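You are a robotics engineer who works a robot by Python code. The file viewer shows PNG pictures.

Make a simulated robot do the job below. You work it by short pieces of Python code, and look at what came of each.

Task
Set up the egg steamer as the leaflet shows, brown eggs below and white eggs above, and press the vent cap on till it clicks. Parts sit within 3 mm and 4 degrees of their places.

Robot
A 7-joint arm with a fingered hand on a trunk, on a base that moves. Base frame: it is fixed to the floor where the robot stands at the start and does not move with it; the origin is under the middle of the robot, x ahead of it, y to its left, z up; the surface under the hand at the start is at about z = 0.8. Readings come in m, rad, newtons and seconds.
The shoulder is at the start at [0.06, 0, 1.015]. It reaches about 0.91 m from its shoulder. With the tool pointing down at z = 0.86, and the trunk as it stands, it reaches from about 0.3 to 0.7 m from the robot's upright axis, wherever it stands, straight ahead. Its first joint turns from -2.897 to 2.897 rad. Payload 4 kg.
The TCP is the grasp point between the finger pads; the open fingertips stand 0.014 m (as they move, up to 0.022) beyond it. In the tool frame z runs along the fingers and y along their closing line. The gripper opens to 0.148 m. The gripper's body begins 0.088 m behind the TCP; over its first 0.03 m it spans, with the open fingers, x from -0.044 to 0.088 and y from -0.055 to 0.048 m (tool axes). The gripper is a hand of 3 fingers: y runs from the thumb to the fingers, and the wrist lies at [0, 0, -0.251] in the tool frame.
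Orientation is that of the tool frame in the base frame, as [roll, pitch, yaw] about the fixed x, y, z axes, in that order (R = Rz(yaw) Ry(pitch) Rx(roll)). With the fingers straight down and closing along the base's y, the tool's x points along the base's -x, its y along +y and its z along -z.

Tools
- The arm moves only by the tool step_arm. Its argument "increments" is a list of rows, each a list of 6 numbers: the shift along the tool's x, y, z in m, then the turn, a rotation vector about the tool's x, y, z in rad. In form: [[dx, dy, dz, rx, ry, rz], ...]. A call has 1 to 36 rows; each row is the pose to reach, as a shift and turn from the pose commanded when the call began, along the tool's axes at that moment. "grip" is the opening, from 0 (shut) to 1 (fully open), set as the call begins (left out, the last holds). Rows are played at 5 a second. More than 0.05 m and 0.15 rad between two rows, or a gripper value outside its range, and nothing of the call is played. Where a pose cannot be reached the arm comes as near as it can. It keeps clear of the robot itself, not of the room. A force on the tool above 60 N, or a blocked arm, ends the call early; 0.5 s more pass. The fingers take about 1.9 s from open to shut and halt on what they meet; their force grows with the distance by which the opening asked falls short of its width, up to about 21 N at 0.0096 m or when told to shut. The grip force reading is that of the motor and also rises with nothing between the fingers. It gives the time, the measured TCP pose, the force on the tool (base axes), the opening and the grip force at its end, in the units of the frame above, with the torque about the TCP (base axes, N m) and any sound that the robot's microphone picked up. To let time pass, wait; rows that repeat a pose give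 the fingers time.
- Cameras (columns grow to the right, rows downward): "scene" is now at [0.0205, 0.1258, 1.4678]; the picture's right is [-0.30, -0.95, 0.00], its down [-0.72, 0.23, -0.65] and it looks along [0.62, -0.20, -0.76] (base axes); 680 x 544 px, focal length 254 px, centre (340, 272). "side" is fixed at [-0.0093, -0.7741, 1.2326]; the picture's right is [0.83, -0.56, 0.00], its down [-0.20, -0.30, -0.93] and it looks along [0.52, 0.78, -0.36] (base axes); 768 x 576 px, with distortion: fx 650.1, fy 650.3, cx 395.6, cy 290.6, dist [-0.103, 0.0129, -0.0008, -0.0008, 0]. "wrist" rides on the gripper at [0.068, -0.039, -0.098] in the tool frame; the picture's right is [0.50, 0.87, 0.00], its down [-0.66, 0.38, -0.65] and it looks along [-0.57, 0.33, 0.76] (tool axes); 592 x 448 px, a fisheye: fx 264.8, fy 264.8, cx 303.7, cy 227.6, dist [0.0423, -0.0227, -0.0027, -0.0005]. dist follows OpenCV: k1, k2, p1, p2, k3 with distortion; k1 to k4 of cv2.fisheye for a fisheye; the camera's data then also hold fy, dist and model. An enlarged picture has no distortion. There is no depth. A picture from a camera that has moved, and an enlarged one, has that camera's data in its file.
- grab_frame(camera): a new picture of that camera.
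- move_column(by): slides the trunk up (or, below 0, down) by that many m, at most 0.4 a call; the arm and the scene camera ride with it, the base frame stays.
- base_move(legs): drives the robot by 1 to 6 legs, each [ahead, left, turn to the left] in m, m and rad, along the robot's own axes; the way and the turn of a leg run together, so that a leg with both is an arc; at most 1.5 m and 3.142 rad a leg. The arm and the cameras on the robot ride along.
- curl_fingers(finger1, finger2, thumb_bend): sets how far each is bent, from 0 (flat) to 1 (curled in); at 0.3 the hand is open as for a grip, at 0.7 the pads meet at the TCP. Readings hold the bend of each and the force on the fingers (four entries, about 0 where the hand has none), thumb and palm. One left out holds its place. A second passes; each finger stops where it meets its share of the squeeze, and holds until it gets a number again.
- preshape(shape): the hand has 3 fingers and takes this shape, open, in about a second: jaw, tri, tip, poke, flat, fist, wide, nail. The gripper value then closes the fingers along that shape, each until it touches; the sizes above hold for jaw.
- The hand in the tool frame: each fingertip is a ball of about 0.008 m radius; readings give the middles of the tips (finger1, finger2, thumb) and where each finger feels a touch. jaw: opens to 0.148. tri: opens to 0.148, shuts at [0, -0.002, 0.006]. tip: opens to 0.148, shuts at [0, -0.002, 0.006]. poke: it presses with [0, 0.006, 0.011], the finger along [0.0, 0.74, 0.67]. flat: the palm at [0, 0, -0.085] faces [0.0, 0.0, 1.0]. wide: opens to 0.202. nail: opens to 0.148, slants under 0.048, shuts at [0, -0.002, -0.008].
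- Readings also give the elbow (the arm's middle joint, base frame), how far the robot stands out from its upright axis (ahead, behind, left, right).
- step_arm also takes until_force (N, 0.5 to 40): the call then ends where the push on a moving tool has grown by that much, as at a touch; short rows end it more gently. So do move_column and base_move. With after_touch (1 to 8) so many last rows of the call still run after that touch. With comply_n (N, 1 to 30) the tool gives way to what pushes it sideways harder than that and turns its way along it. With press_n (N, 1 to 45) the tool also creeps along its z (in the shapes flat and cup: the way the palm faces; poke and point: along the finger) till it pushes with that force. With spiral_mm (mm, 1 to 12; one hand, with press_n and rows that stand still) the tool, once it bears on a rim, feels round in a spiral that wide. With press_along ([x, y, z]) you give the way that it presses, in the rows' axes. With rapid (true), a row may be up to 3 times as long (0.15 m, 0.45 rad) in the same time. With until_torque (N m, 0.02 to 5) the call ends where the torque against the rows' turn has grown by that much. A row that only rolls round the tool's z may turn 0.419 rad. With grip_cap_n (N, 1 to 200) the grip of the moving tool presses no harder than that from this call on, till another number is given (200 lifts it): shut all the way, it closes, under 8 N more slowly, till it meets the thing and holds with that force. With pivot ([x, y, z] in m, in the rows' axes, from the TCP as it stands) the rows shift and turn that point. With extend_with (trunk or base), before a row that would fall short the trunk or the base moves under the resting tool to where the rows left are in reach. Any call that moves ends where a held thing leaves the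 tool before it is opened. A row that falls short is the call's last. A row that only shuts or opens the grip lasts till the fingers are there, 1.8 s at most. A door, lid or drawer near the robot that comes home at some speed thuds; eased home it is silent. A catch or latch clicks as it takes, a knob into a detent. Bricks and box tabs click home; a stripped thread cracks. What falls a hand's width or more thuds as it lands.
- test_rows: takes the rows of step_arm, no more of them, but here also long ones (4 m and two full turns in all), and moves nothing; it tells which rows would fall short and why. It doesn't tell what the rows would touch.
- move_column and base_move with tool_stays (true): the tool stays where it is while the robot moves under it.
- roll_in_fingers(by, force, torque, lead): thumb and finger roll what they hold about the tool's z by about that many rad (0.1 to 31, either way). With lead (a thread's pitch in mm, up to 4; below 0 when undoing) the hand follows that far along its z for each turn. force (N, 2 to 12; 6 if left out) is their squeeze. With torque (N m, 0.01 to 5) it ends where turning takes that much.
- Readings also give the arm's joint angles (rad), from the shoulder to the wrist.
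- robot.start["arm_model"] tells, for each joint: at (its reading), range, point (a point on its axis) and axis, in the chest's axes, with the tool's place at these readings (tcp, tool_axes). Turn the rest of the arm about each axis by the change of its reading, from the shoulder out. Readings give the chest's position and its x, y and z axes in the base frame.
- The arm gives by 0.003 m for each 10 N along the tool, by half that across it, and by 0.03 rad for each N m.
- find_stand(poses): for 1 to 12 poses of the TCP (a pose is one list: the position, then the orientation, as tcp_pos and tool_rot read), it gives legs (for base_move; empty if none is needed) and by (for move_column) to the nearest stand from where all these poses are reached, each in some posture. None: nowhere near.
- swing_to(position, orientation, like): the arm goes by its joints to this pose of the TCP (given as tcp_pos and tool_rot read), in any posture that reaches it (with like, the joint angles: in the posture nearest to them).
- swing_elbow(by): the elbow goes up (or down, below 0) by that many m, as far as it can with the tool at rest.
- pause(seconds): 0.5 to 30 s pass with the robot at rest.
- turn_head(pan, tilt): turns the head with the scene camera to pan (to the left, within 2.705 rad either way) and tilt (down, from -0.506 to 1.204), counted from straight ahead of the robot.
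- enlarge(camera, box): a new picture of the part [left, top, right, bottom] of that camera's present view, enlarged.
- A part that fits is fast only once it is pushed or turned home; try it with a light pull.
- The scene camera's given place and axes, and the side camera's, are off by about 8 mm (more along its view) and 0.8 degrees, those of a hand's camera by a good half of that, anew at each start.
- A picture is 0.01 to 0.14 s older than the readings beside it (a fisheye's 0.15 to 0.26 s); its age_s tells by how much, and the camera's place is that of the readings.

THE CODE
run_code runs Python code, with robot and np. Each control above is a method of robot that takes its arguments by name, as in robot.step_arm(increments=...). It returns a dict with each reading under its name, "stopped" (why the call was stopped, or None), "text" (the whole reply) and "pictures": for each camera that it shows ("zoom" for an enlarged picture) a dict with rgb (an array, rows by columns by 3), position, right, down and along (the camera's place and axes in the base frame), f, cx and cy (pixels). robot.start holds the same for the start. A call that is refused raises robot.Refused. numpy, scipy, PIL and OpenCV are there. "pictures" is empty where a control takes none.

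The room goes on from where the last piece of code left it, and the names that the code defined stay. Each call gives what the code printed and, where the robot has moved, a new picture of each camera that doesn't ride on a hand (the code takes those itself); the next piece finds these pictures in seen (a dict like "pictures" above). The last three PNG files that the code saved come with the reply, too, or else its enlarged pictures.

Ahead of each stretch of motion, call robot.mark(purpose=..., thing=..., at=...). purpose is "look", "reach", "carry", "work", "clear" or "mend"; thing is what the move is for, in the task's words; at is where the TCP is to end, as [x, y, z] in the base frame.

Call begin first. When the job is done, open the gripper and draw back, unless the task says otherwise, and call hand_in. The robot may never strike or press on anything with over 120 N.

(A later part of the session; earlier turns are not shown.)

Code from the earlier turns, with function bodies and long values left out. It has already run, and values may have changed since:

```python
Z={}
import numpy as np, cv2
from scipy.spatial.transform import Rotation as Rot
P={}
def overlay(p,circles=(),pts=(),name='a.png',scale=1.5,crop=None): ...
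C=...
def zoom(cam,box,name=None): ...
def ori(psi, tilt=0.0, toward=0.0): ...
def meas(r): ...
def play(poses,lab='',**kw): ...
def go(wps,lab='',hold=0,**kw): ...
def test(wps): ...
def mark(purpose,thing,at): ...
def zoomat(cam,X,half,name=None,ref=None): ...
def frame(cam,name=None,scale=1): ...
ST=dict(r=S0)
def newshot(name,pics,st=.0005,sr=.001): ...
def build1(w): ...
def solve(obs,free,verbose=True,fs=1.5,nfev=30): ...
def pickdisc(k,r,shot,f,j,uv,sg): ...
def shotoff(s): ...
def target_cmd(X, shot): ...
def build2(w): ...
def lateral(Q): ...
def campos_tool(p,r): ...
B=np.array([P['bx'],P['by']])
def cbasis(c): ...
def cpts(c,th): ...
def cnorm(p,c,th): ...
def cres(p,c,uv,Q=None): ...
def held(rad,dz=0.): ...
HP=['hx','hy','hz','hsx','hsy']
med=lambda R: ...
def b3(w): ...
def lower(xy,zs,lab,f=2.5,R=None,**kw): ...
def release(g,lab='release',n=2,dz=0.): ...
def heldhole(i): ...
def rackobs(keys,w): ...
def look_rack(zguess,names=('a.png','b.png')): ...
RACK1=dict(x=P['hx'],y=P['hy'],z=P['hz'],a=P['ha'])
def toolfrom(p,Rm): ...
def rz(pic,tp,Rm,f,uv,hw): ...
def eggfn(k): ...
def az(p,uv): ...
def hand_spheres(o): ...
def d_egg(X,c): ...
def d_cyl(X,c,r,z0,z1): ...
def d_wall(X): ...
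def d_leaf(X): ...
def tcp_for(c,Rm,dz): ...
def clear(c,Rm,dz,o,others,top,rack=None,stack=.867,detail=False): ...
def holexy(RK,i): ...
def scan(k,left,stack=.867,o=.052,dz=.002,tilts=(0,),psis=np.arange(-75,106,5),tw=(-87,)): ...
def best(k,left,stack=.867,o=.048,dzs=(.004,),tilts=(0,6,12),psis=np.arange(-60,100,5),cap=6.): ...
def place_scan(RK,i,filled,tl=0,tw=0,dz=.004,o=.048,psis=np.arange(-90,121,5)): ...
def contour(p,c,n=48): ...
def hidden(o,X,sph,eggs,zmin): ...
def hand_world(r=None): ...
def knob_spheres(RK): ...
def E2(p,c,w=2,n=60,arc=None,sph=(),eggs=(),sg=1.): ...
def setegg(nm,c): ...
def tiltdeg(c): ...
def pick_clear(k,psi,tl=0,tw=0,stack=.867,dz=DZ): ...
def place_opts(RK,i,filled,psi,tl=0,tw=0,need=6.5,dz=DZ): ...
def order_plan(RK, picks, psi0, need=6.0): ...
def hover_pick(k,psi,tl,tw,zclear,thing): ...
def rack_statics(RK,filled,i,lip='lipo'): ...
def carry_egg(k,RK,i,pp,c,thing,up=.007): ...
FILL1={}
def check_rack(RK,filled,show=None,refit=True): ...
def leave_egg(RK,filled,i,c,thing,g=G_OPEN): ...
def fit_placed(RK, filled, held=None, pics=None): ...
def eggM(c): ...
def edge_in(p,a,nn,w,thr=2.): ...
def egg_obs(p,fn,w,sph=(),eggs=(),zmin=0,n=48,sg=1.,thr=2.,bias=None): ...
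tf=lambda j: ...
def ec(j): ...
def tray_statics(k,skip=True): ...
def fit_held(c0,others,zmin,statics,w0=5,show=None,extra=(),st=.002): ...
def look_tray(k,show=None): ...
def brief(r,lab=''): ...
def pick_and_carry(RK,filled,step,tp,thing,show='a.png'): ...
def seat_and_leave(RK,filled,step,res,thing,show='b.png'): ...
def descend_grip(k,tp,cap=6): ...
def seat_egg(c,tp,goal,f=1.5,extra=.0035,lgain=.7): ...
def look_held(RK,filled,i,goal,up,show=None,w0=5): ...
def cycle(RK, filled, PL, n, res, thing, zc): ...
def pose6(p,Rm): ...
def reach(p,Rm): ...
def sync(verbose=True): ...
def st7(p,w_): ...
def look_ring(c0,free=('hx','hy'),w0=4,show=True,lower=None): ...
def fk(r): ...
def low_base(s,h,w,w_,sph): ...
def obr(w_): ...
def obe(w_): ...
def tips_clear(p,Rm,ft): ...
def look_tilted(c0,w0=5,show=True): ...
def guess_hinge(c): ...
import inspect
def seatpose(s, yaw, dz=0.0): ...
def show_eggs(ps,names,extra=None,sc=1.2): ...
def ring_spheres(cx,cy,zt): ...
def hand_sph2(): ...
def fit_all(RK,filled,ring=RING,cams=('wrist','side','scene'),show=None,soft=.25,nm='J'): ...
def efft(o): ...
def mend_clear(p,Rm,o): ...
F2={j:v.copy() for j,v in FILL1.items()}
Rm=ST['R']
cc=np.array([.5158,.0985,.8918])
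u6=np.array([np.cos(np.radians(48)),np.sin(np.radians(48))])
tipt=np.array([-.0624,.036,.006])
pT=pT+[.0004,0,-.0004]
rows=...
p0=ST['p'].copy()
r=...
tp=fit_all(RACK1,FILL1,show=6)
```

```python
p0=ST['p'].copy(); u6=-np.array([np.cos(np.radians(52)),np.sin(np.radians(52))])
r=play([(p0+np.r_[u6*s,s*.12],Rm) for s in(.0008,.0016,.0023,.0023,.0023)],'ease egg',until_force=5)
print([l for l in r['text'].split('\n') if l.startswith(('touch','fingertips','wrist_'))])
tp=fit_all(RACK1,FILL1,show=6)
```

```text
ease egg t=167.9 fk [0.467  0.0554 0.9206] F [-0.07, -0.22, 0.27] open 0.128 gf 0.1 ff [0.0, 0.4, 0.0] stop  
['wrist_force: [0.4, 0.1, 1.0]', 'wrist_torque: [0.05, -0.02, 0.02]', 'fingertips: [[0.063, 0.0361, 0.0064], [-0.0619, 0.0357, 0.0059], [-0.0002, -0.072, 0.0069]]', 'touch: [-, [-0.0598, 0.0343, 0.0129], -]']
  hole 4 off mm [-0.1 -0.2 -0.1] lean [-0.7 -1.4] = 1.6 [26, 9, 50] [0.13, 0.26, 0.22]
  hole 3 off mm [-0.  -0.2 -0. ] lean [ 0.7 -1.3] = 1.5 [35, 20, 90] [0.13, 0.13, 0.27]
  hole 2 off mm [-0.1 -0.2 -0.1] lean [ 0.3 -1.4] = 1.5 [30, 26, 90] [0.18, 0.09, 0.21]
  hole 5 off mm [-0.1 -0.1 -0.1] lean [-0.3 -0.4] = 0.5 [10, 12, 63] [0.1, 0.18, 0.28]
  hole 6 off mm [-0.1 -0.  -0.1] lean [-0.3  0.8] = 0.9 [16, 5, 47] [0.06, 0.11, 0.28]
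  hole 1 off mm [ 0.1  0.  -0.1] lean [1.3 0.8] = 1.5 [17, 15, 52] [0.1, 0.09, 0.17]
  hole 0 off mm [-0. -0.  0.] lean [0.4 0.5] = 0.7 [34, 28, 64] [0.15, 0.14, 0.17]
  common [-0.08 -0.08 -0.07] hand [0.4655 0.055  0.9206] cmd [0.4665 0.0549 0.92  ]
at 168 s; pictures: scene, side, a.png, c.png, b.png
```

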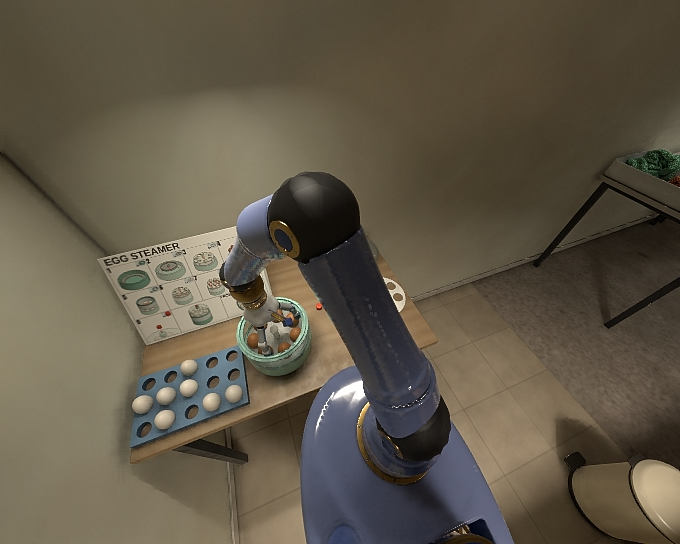

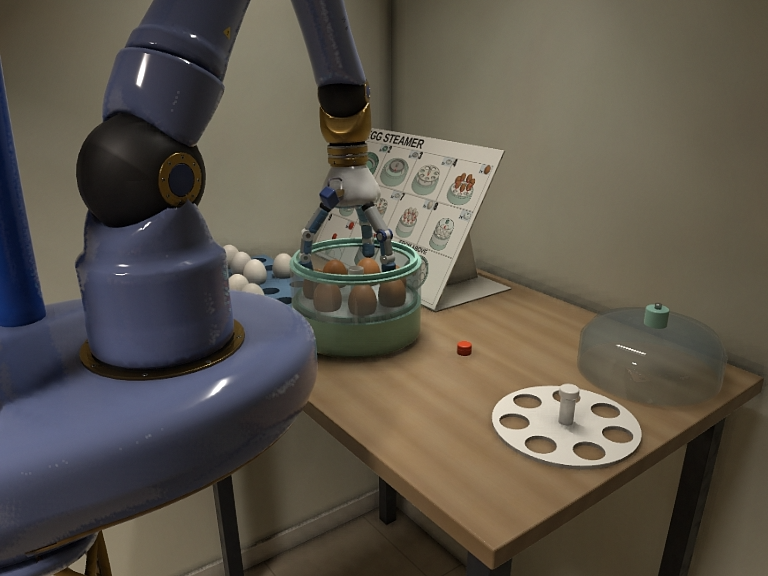

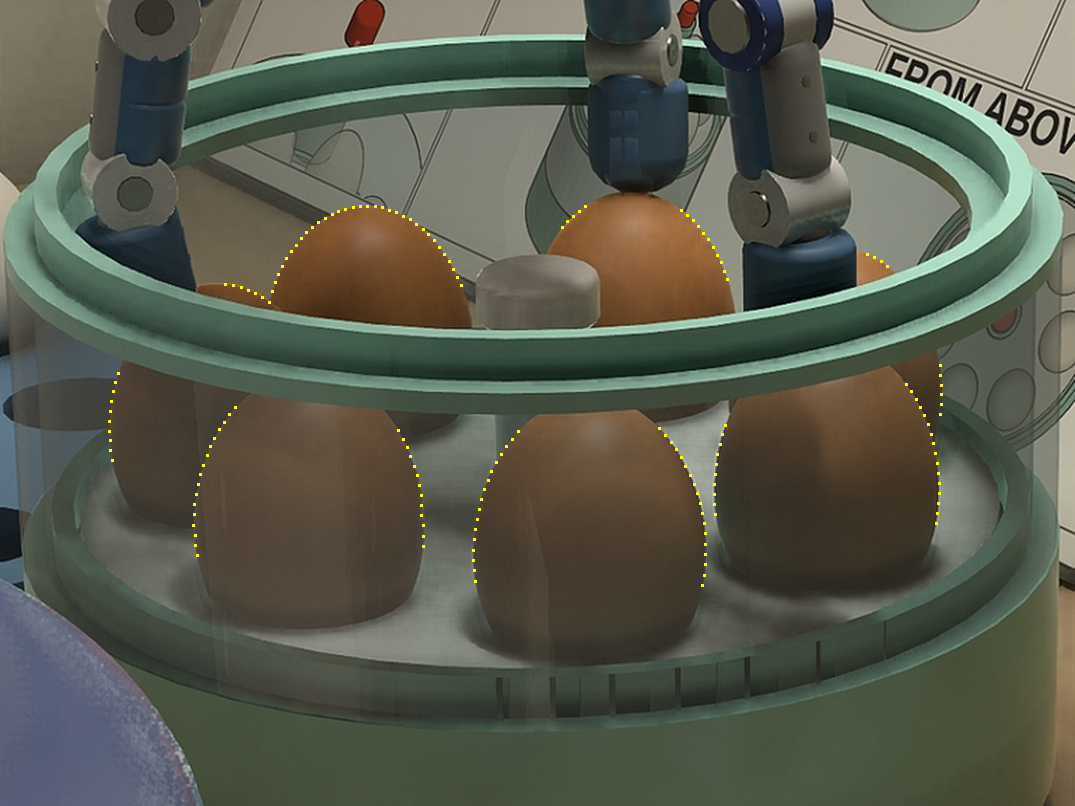

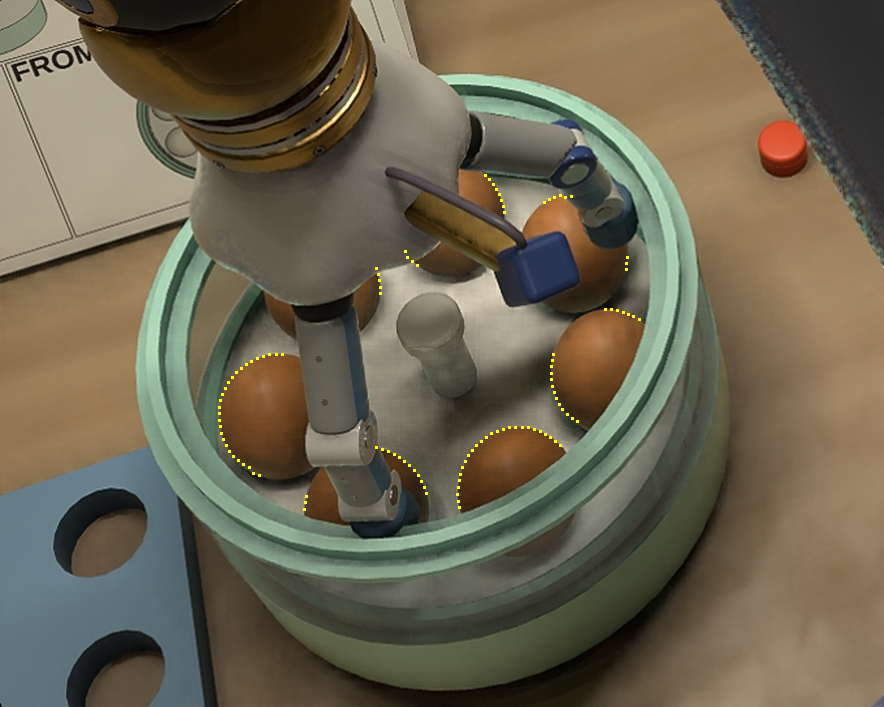

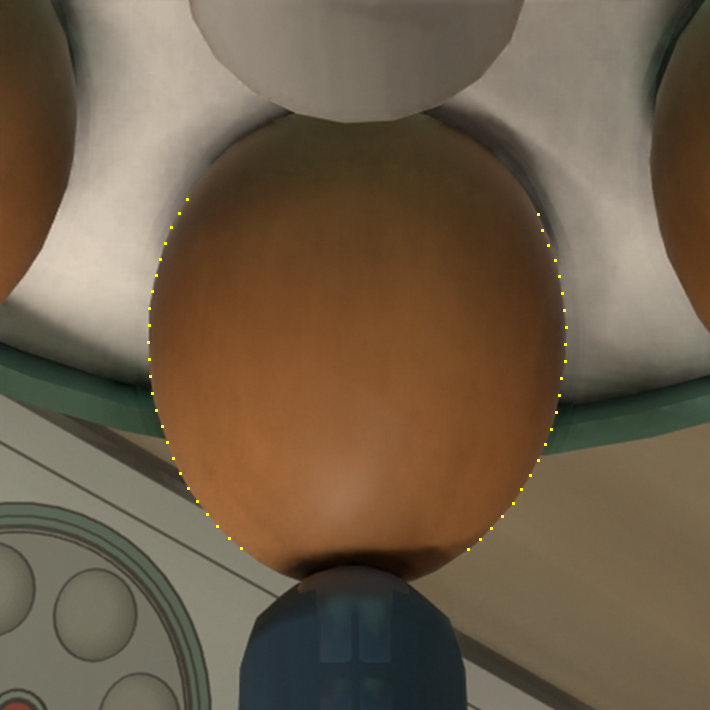

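```python
p0=ST['p'].copy(); pe=np.array([.468,.0555,.962]); mark('clear','ring',pe)
r=play([(p0+[.0005,.0006,.002],Rm),(p0+[.0013,.0008,.008],Rm),(np.r_[pe[:2],.942],Rm),(np.r_[pe[:2],.956],Rm),(pe,Rm),(pe,Rm)],'out of ring')
tp=fit_all(RACK1,FILL1)
c,tp=look_tilted(np.array([.468,.0548,.9307,0,0]),3,show=False)
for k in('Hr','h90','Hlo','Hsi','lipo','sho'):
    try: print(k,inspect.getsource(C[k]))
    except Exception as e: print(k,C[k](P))
s=zoomat('side',[.5413,-.3225,.82],.12,'a.png'); h=zoomat('scene',[.5413,-.3225,.82],.14,'b.png')
```

```text
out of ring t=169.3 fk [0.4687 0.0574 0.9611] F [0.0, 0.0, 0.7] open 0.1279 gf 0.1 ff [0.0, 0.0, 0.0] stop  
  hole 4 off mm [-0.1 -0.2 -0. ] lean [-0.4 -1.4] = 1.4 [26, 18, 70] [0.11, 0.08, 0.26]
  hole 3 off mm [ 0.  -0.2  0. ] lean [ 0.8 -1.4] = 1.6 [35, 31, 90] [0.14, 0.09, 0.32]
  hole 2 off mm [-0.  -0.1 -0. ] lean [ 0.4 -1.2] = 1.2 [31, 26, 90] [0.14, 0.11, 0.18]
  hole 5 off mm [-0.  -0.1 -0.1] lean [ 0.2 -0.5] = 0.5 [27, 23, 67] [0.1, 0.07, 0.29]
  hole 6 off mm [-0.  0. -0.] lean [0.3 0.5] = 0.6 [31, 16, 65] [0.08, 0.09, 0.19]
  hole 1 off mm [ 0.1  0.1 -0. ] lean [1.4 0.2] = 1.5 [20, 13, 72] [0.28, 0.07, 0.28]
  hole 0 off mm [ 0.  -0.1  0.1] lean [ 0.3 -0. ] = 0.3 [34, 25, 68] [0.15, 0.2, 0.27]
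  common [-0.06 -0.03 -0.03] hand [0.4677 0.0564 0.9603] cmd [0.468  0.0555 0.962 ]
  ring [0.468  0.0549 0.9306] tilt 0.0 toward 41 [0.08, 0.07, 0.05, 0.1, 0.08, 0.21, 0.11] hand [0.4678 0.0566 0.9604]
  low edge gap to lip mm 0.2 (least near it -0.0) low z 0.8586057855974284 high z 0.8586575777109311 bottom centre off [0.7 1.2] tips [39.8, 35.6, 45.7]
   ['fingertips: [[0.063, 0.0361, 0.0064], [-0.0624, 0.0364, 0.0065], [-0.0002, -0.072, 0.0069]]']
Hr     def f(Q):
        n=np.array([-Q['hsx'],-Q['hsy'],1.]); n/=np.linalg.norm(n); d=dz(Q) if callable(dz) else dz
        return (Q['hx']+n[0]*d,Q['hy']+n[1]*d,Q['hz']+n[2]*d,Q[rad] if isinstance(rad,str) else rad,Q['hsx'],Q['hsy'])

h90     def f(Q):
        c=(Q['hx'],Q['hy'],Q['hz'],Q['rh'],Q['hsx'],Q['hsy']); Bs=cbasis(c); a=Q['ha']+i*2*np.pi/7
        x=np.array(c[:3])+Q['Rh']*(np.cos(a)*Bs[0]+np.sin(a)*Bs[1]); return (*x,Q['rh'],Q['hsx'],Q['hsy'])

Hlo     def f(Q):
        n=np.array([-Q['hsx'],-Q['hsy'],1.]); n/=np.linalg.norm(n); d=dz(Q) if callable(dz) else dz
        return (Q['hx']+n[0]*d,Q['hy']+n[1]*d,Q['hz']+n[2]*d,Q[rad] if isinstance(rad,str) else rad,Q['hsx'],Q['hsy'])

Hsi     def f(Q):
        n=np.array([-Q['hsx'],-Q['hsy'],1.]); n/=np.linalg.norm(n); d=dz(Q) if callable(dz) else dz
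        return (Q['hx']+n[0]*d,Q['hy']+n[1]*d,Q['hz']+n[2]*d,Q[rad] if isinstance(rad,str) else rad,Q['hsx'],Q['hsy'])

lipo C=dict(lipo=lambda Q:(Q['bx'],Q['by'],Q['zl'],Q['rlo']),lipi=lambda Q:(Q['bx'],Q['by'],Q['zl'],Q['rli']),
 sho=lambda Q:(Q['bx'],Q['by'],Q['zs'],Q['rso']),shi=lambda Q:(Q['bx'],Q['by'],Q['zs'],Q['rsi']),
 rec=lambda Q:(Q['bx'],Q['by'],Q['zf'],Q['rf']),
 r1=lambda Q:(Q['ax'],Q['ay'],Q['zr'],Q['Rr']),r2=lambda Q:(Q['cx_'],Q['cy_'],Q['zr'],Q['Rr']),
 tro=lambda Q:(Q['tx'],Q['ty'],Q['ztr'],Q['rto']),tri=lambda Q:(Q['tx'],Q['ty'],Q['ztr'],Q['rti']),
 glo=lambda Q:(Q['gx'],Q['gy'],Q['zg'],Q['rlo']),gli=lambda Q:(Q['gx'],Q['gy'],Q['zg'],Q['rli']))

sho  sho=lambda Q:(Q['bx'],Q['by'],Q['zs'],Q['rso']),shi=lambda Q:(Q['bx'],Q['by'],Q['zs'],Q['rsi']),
at 169 s; pictures: scene, side, a.png, b.png
```

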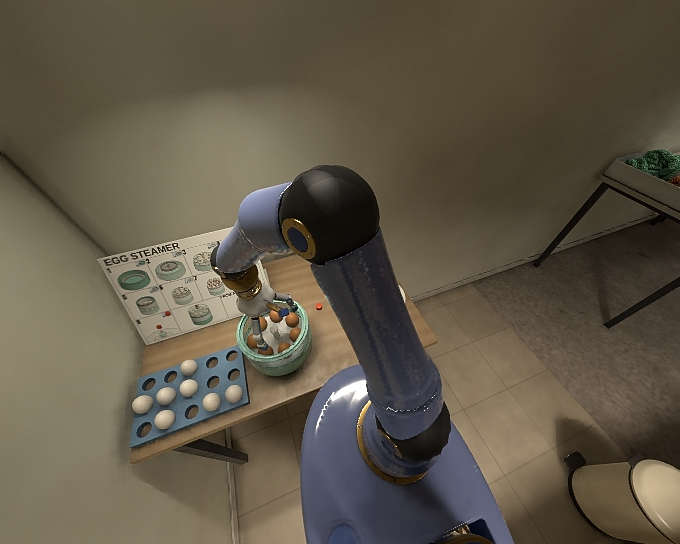

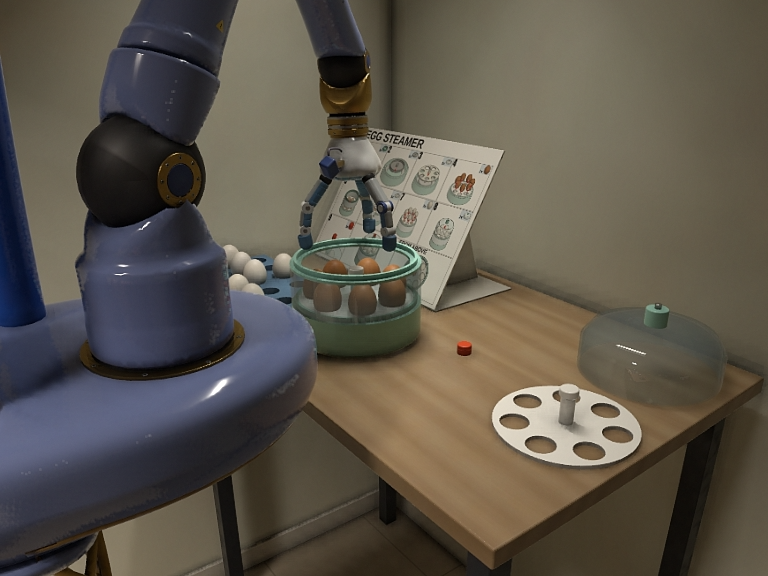

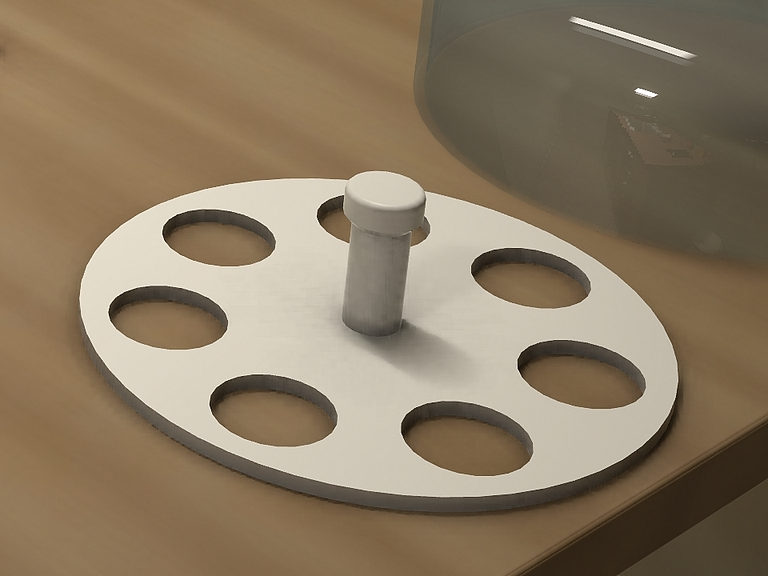

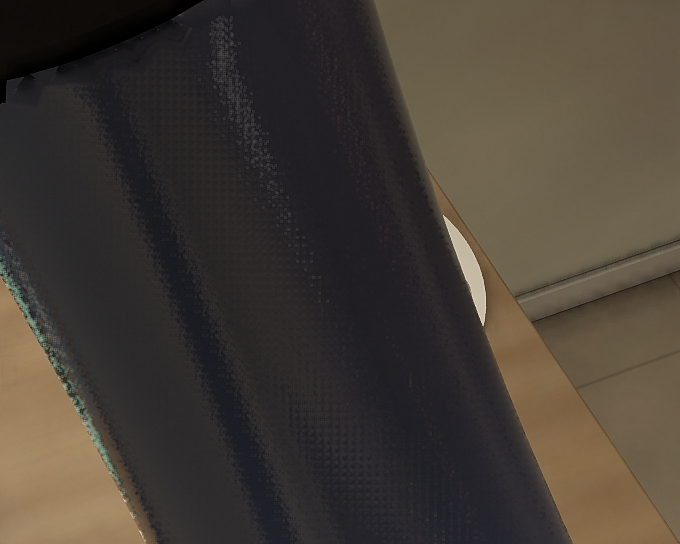

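```python
def fit_rack(pics,c0,a0,ws=(6,3,2),free=('hx','hy','ha'),sph=(),extra=()):
    P.update(hx=c0[0],hy=c0[1],hz=c0[2],hsx=0.,hsy=0.,ha=a0)
    for w_ in ws:
        O=[]
        for p in pics:
            k=1. if p['cam']=='side' else .6
            O+=[E2(p,C['Hr'],max(2,w_*k),90,sph=sph)]+[E2(p,C['h9%d'%j],max(2,w_*k),24,sph=sph) for j in range(7)]
        R=solve(O,list(free)+list(extra),False,fs=.7)
    print('  rack',np.round([P[k] for k in HP+['ha']],4),'res',np.round(np.median(med(R)),2)); return np.array([P[k] for k in HP]),P['ha']
c2,a2=fit_rack([s],[.5413,-.3225,.806],1.630)
Rm=ori(12,0,0); G=np.array([c2[0]+.0005,c2[1],.838]); mark('reach','upper rack',G)
p0=ST['p'].copy(); m=p0+(G-p0)*.5; m[2]=.965
wps=[(m,Rm,.2,.06),([G[0],G[1],.915],Rm,.2,.025),([G[0],G[1],.882],Rm,.1,0)]
ps=test(wps); print([np.round(p[0],3).tolist() for p in ps])
```

```text
rack [ 0.5413 -0.3225  0.806   0.      0.      1.6302] res 0.1
14 rows every row is in reach
fingertips at the last pose, as now bent (base frame): [[0.473, -0.3, 0.877], [0.596, -0.274, 0.877], [0.557, -0.393, 0.877]]
[[0.47, 0.048, 0.962], [0.474, 0.025, 0.962], [0.481, -0.011, 0.963], [0.488, -0.048, 0.964], [0.495, -0.085, 0.964], [0.503, -0.121, 0.962], [0.51, -0.158, 0.957], [0.517, -0.194, 0.949], [0.524, -0.229, 0.94], [0.531, -0.265, 0.93], [0.537, -0.299, 0.921], [0.541, -0.318, 0.908], [0.542, -0.323, 0.89], [0.542, -0.323, 0.882]]
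at 169 s; pictures: scene, side
```

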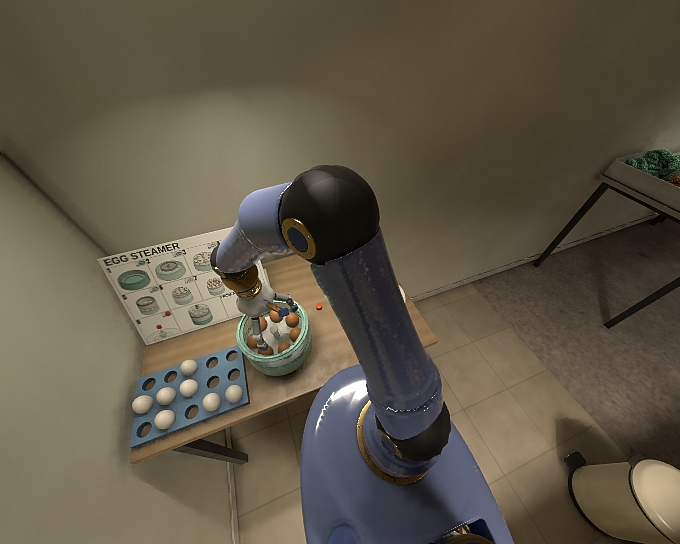

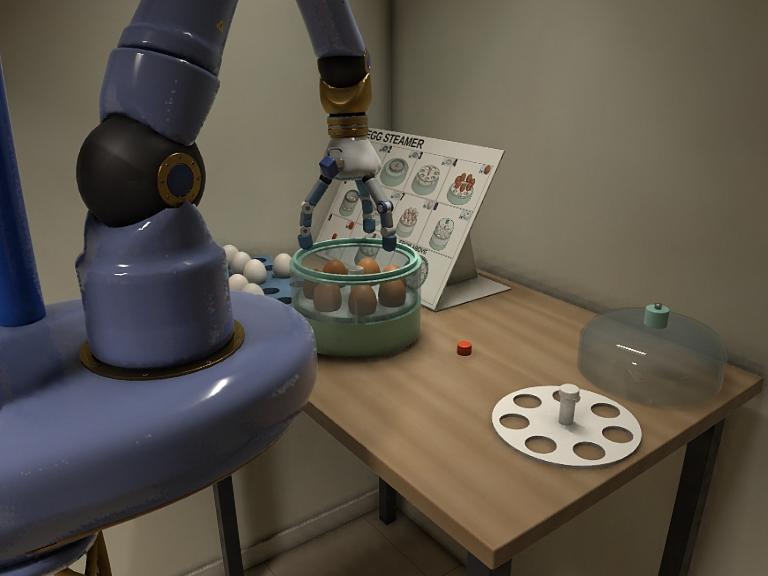

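```python
m=p0+(G-p0)*.3; m[2]=.98
wps=[(m,Rm,.2,.06),([G[0],G[1],.925],Rm,.22,.03),([G[0],G[1],.882],Rm,.1,0)]
r=go(wps,'over upper rack',hold=2,grip=.30)
sph=np.r_[hand_sph2(),knob_spheres(dict(x=c2[0],y=c2[1],z=.806))]
s=zoomat('side',[*c2[:2],.84],.12,'a.png'); w=frame('wrist','b.png',1.5); Z['wl']=w; sh=newshot('wl',[w],st=.003,sr=.0015)
c2,a2=fit_rack([s],c2,a2,sph=sph)
fit_rack([w],c2,a2,ws=(8,5,3),free=(),extra=sh,sph=sph); tp=toolfrom(w,meas(ST['r'])[1]); print('hand',tp,'cmd',ST['p'])
```

```text
over upper rack t=172.6 fk [ 0.543  -0.3235  0.8821] F [0.12, 0.21, -0.47] open 0.0457 gf 0.0 ff [0.0, 0.0, 0.0] stop  
  rack [ 0.5412 -0.3226  0.806   0.      0.      1.6302] res 0.09
  rack [ 0.5412 -0.3226  0.806   0.      0.      1.6302] res 0.14
hand [ 0.5409 -0.3226  0.8834] cmd [ 0.5418 -0.3225  0.882 ]
at 173 s; pictures: scene, side, a.png, b.png
```

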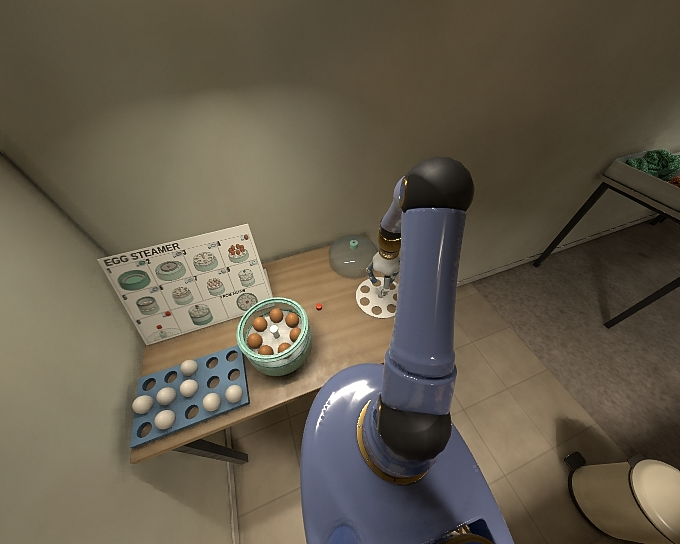

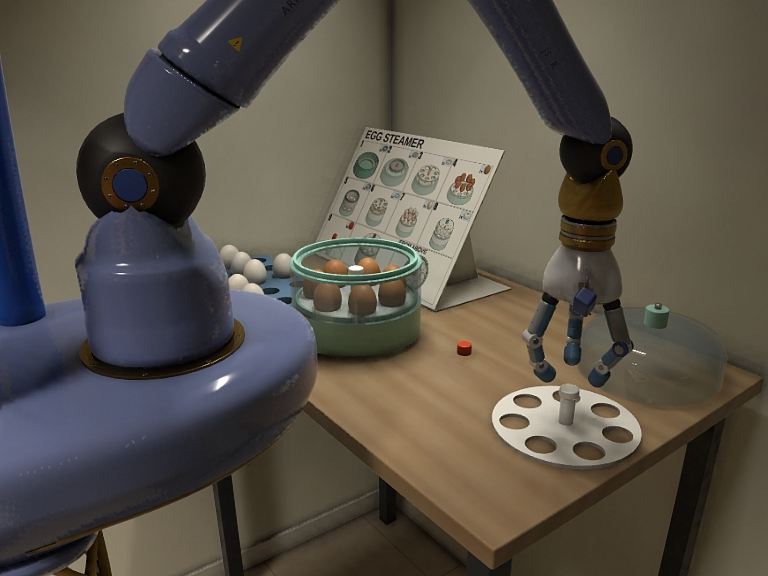

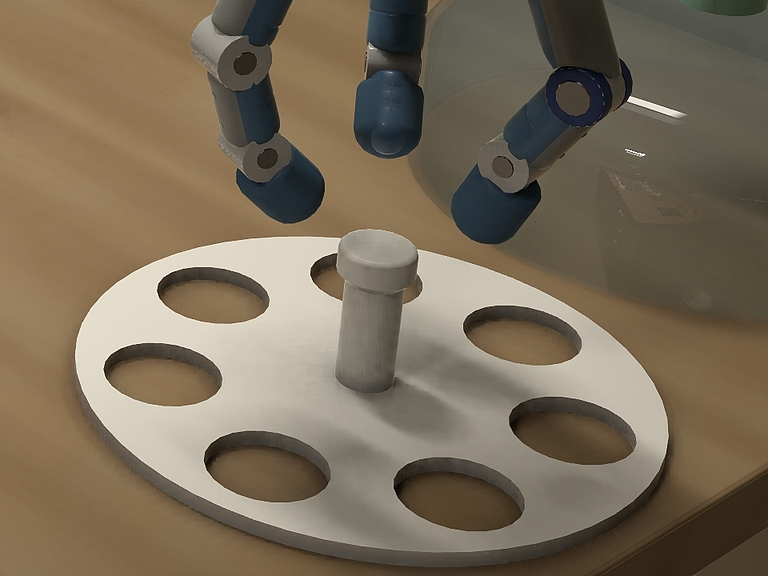

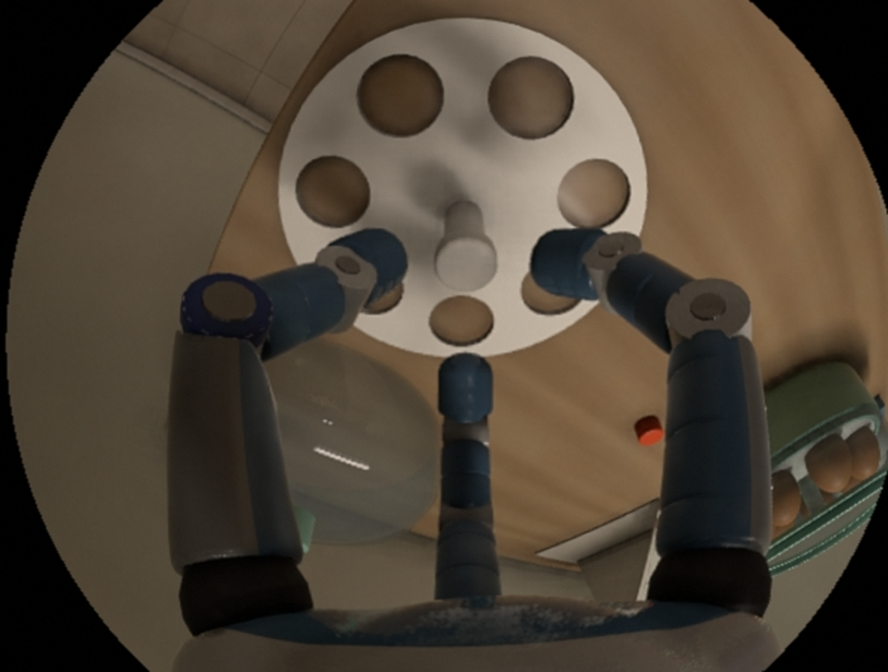

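```python
zoom('scene',[110,270,230,366],'a.png'); zoom('scene',[170,245,290,341],'b.png'); zoom('side',[310,120,520,310],'c.png')
```

```text
at 173 s; pictures: a.png, b.png, c.png
```

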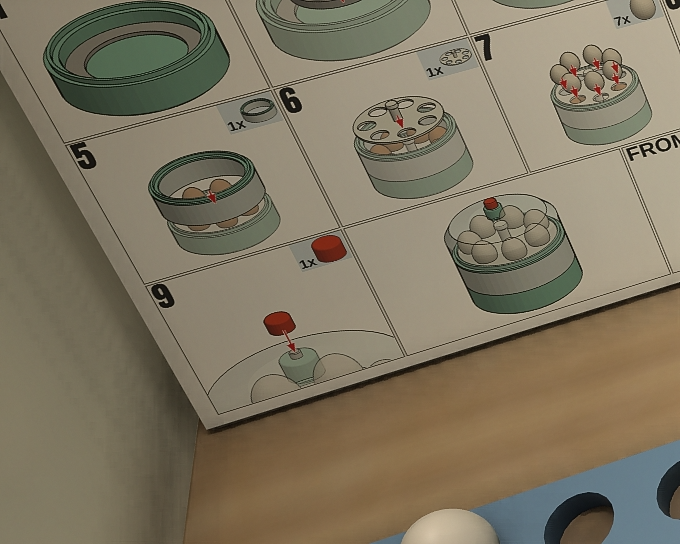

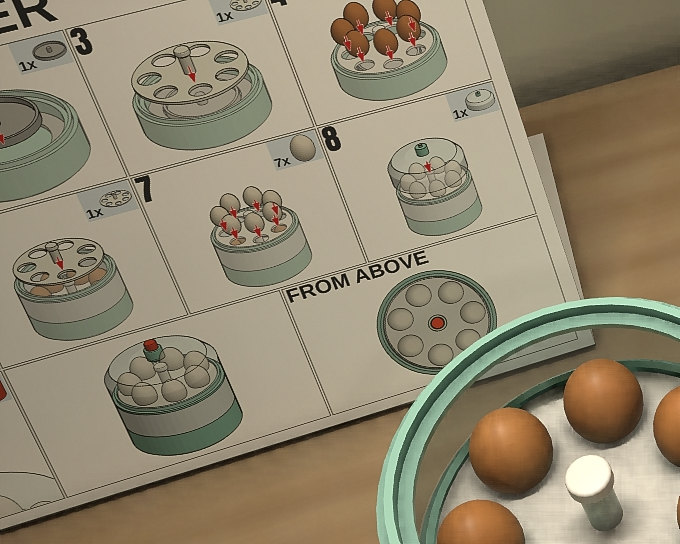

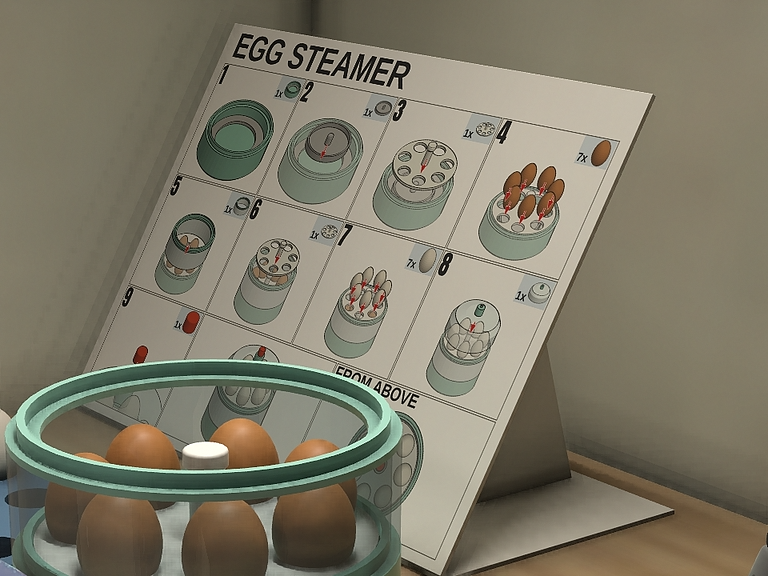

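```python
G=np.array([.5412+.0008,-.3226,.8375])
r=go([(G,Rm,.08,0)],'down')
if not r['stopped'] and max(r['finger forces'])<.6:
    r=play([(G,Rm)],'grip',grip=0.,grip_cap_n=15)
print([l for l in r['text'].split('\n') if l.startswith(('touch','fingertips','wrist_'))])
sph=np.r_[hand_sph2(),knob_spheres(dict(x=c2[0],y=c2[1],z=.806))]
s=zoomat('side',[*c2[:2],.83],.12,'a.png'); w=frame('wrist'); sh=newshot('wl',[w],st=.003,sr=.0015)
c2,a2=fit_rack([s],c2,a2,sph=sph,free=HP+['ha'])
```

```text
down t=173.9 fk [ 0.5427 -0.3216  0.8373] F [-0.1, 0.0, 0.1] open 0.0457 gf 0.1 ff [0.1, 0.0, 0.1] stop  
grip t=175.8 fk [ 0.5426 -0.3218  0.8369] F [0.05, 0.06, 0.01] open 0.0152 gf 10.4 ff [6.4, 7.1, 7.3] stop  
['wrist_force: [-0.1, 0.4, 0.0]', 'wrist_torque: [-0.01, 0.02, -0.01]', 'fingertips: [[0.0099, 0.0061, 0.0044], [-0.0116, 0.0071, 0.004], [0.0003, -0.013, 0.0046]]', 'touch: [[0.0067, 0.0041, 0.0031], [-0.0078, 0.0032, 0.0037], [-0.0002, -0.0091, 0.0045]]']
  rack [ 0.5414 -0.3224  0.806  -0.0013  0.001   1.6308] res 0.11
at 176 s; pictures: scene, side, a.png
```

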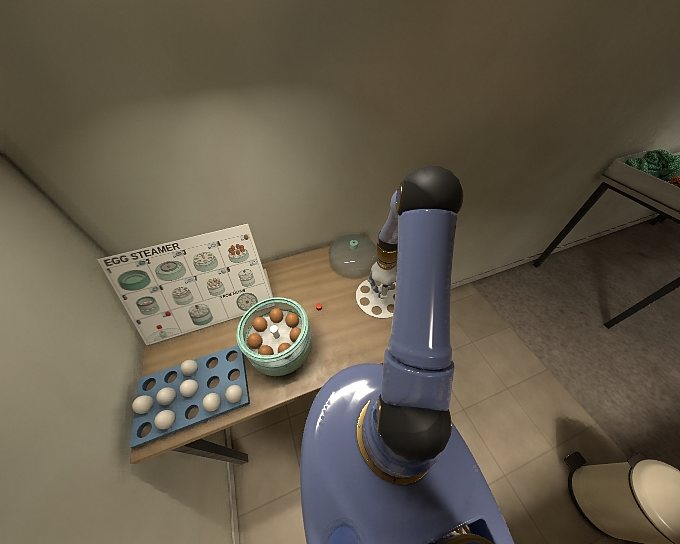

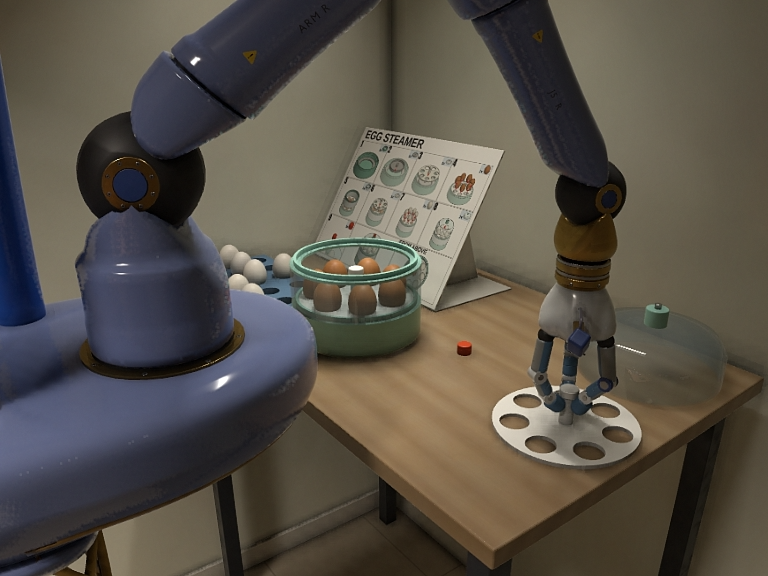

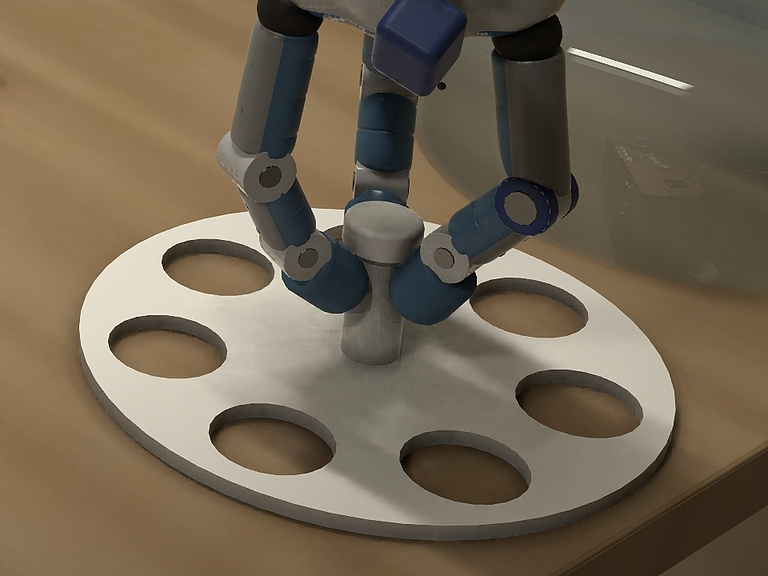

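```python
RING=np.array([.4680,.0549,.9306]); T=np.array([.4679+.0004,.0546-.0004,.9735]); Rm2=ori(12.2,0,0)
mark('carry','upper rack',[T[0],T[1],.9595])
p0=ST['p'].copy()
wps=[([p0[0]-.002,p0[1]+.004,.90],Rm,.1,.035),([.515,-.18,.992],Rm,.17,.05),([T[0],T[1],.992],Rm2,.17,.015),(T,Rm2,.06,0)]
ps=test(wps); print([np.round(p[0],3).tolist() for p in ps])
r=go(wps,'carry upper rack',hold=2)
def look_rack2(zg,show=True,ws=(8,5,3,2)):
    sph=np.r_[hand_sph2(),knob_spheres(dict(x=RING[0],y=RING[1],z=zg))]
    s=zoomat('side',[*RING[:2],zg-.01],.125); h=zoomat('scene',[*RING[:2],zg-.01],.14); w=frame('wrist'); Z.update(sl=s,hl=h,wl=w)
    shh=newshot('hl',[h],st=.0007,sr=.0007); sh=newshot('wl',[w],st=.002,sr=.0015)
    lip=lambda Q:(RING[0],RING[1],RING[2],P['rlo'])
    P.update(hx=RING[0],hy=RING[1],hz=zg,hsx=0.,hsy=0.,ha=1.634)
    for it,w_ in enumerate(ws):
        O=[]
        for p,k in((s,1.),(h,.6)): O+=[E2(p,C['h9%d'%j],max(2,w_*k),24,sph=sph) for j in range(7)]+([E2(p,C['Hr'],2,90,sph=sph)] if it>1 else [])
        R=solve(O,HP+['ha']+(shh if it>1 else []),False,fs=.6)
    c=np.array([P[k] for k in HP]); print('  rack',c[:3],'slope deg',np.round(np.degrees(c[3:]),2),'yaw',round(P['ha'],4),'res',np.round(np.median(med(R)),2),'off ring mm',np.round((c[:2]-RING[:2])*1000,2),'off base',np.round((c[:2]-B)*1000,2),'scene shot',np.round([P[k]*1000 for k in shh],2))
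    if show:
        cs=[C[n](P) for n in['Hr']+['h9%d'%j for j in range(7)]]+[lip(P)]; overlay(s,cs,name='a.png',scale=1.4); overlay(h,cs,name='b.png',scale=1.3); overlay(w,cs,name='c.png',scale=1.6)
    return c,P['ha']
c2,a2=look_rack2(.941)
```

```text
18 rows every row is in reach
fingertips at the last pose, as now bent (base frame): [[0.457, 0.058, 0.97], [0.478, 0.064, 0.97], [0.471, 0.042, 0.969]]
[[0.542, -0.322, 0.846], [0.541, -0.321, 0.865], [0.54, -0.317, 0.884], [0.538, -0.308, 0.902], [0.534, -0.285, 0.922], [0.529, -0.258, 0.94], [0.524, -0.23, 0.959], [0.519, -0.202, 0.975], [0.513, -0.172, 0.987], [0.507, -0.14, 0.992], [0.501, -0.108, 0.992], [0.494, -0.075, 0.992], [0.488, -0.043, 0.992], [0.481, -0.01, 0.992], [0.475, 0.022, 0.992], [0.47, 0.047, 0.991], [0.468, 0.054, 0.981], [0.468, 0.054, 0.974]]
carry upper rack t=179.9 fk [0.469  0.0555 0.9744] F [0.25, 0.15, -0.69] open 0.0124 gf 14.7 ff [11.5, 12.7, 13.7] stop  
  rack [0.4678 0.0556 0.9424] slope deg [-0.91  0.67] yaw 1.634 res 0.06 off ring mm [-0.2   0.73] off base [0.17 1.88] scene shot [-0.22  0.22 -0.2   0.2   0.23  0.05]
at 180 s; pictures: scene, side, a.png, b.png, c.png
```

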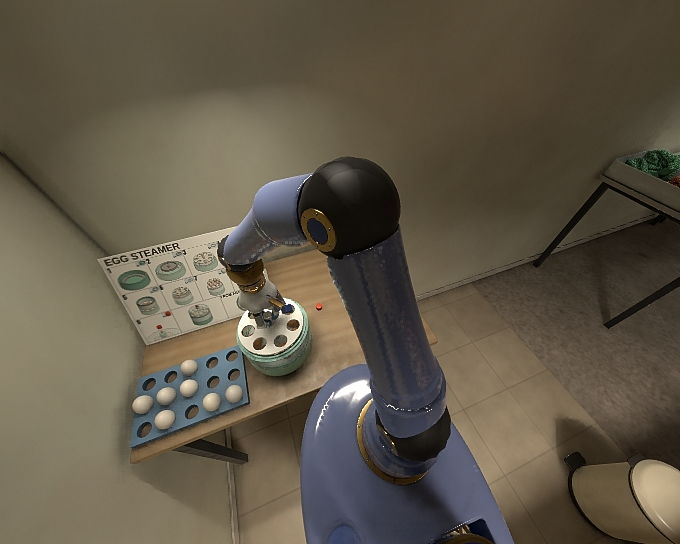

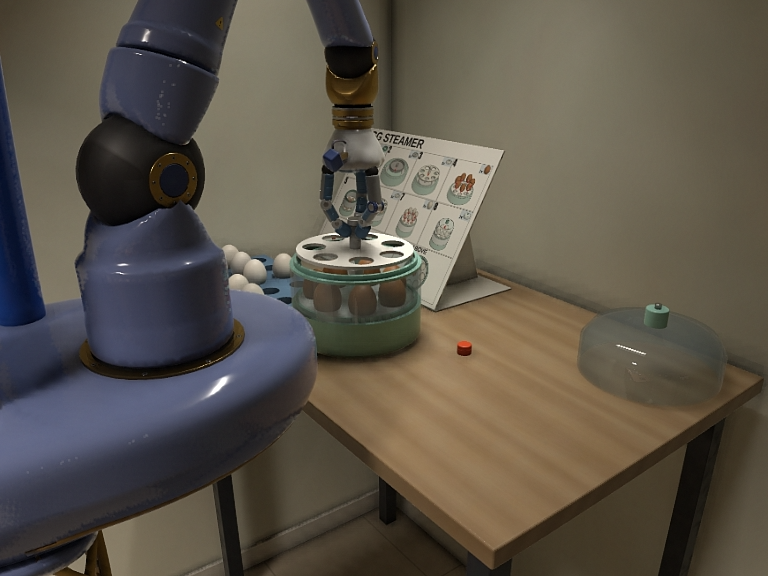

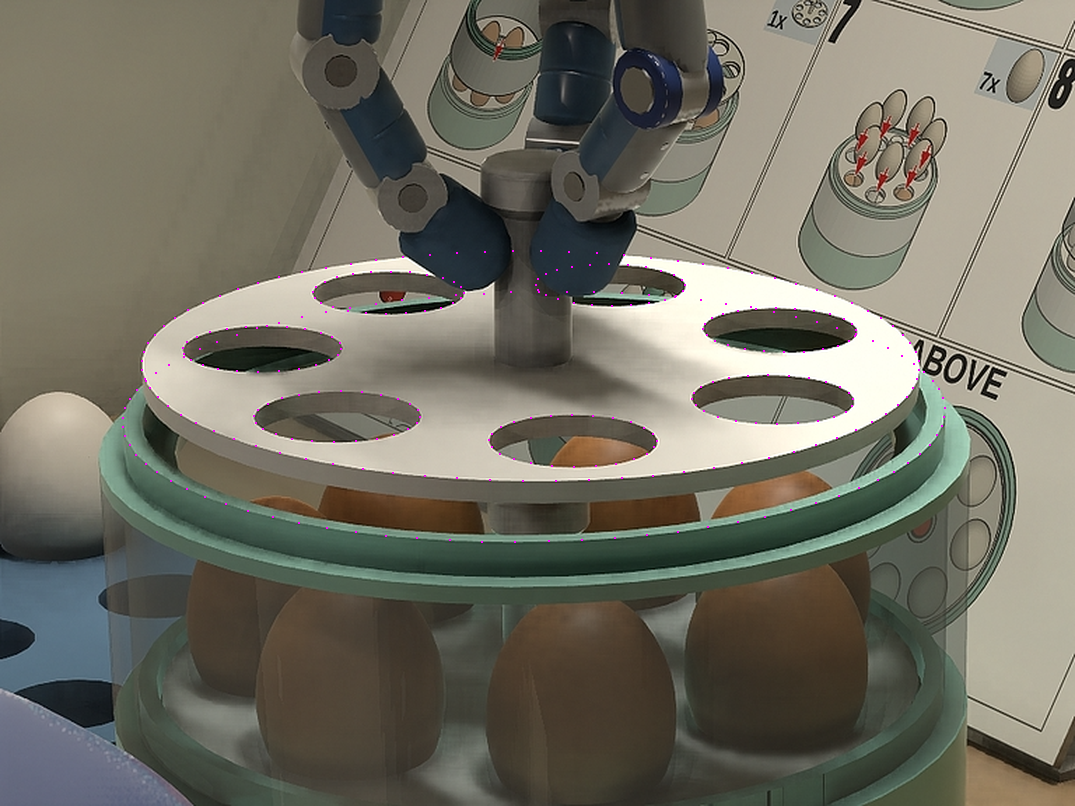

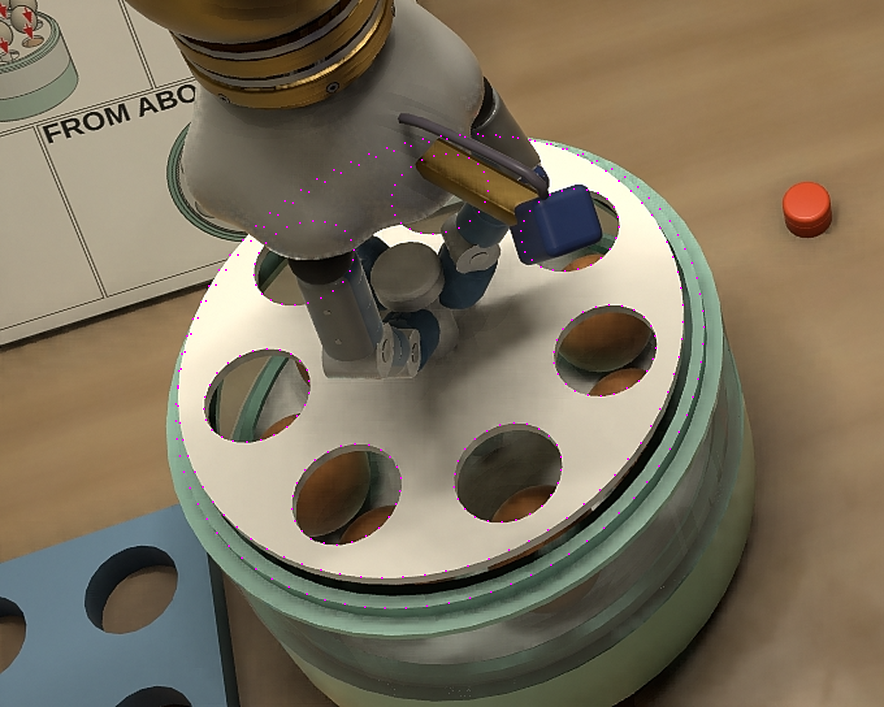

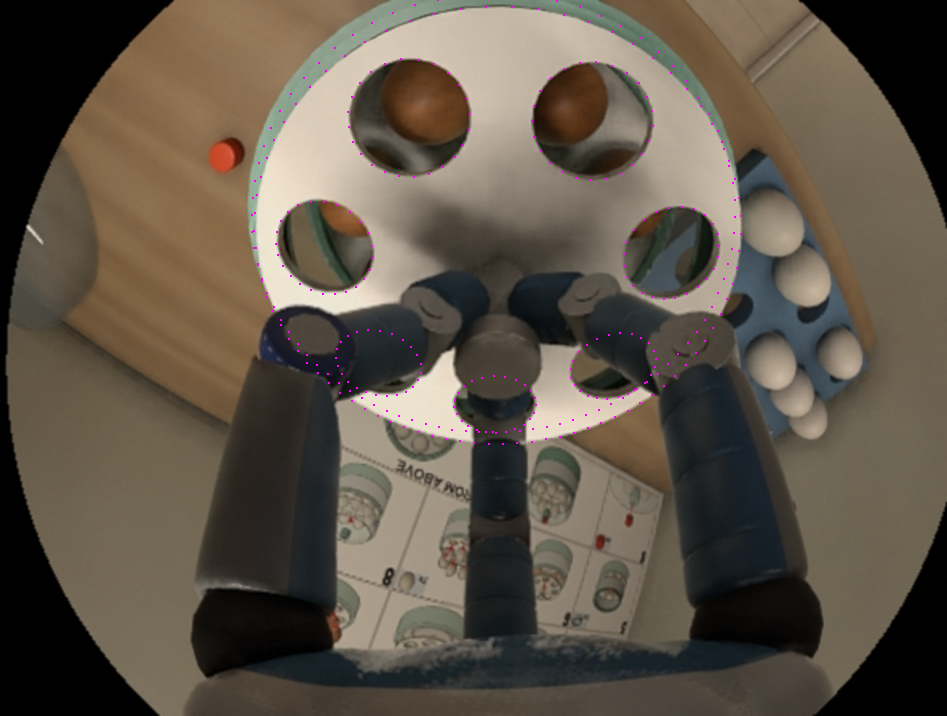

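```python
n=np.array([-c2[3],-c2[4],1.]); n/=np.linalg.norm(n); Rc=Rot.from_rotvec(np.cross(n,[0,0,1.])*.9).as_matrix(); Rm=Rc@ST['R']
goal=np.array([.4679,.0547,.9277]); t=goal+Rc@(ST['p']-c2[:3]); print(t)
r=lower(t[:2],[t[2]+z for z in(.0125,.0105,.008,.0055,.003,.0012,0,-.001,-.002,-.003)],'seat upper rack',f=3,R=Rm)
c2,a2=look_rack2(.928)
```

```text
[0.468  0.0536 0.9588]
seat upper rack t=182.2 fk [0.4686 0.0544 0.9588] F [-0.6, -0.3, -0.3] open 0.0125 gf 15.8 ff [11.1, 11.4, 12.4] stop stopped in row 9: the force on the tool changed by as much a 
  rack [0.4686 0.0543 0.9276] slope deg [-0.    0.01] yaw 1.623 res 0.08 off ring mm [ 0.61 -0.64] off base [0.98 0.52] scene shot [-0.28  0.23 -0.04  0.13  0.19  0.03]
at 182 s; pictures: scene, side, a.png, b.png, c.png
```

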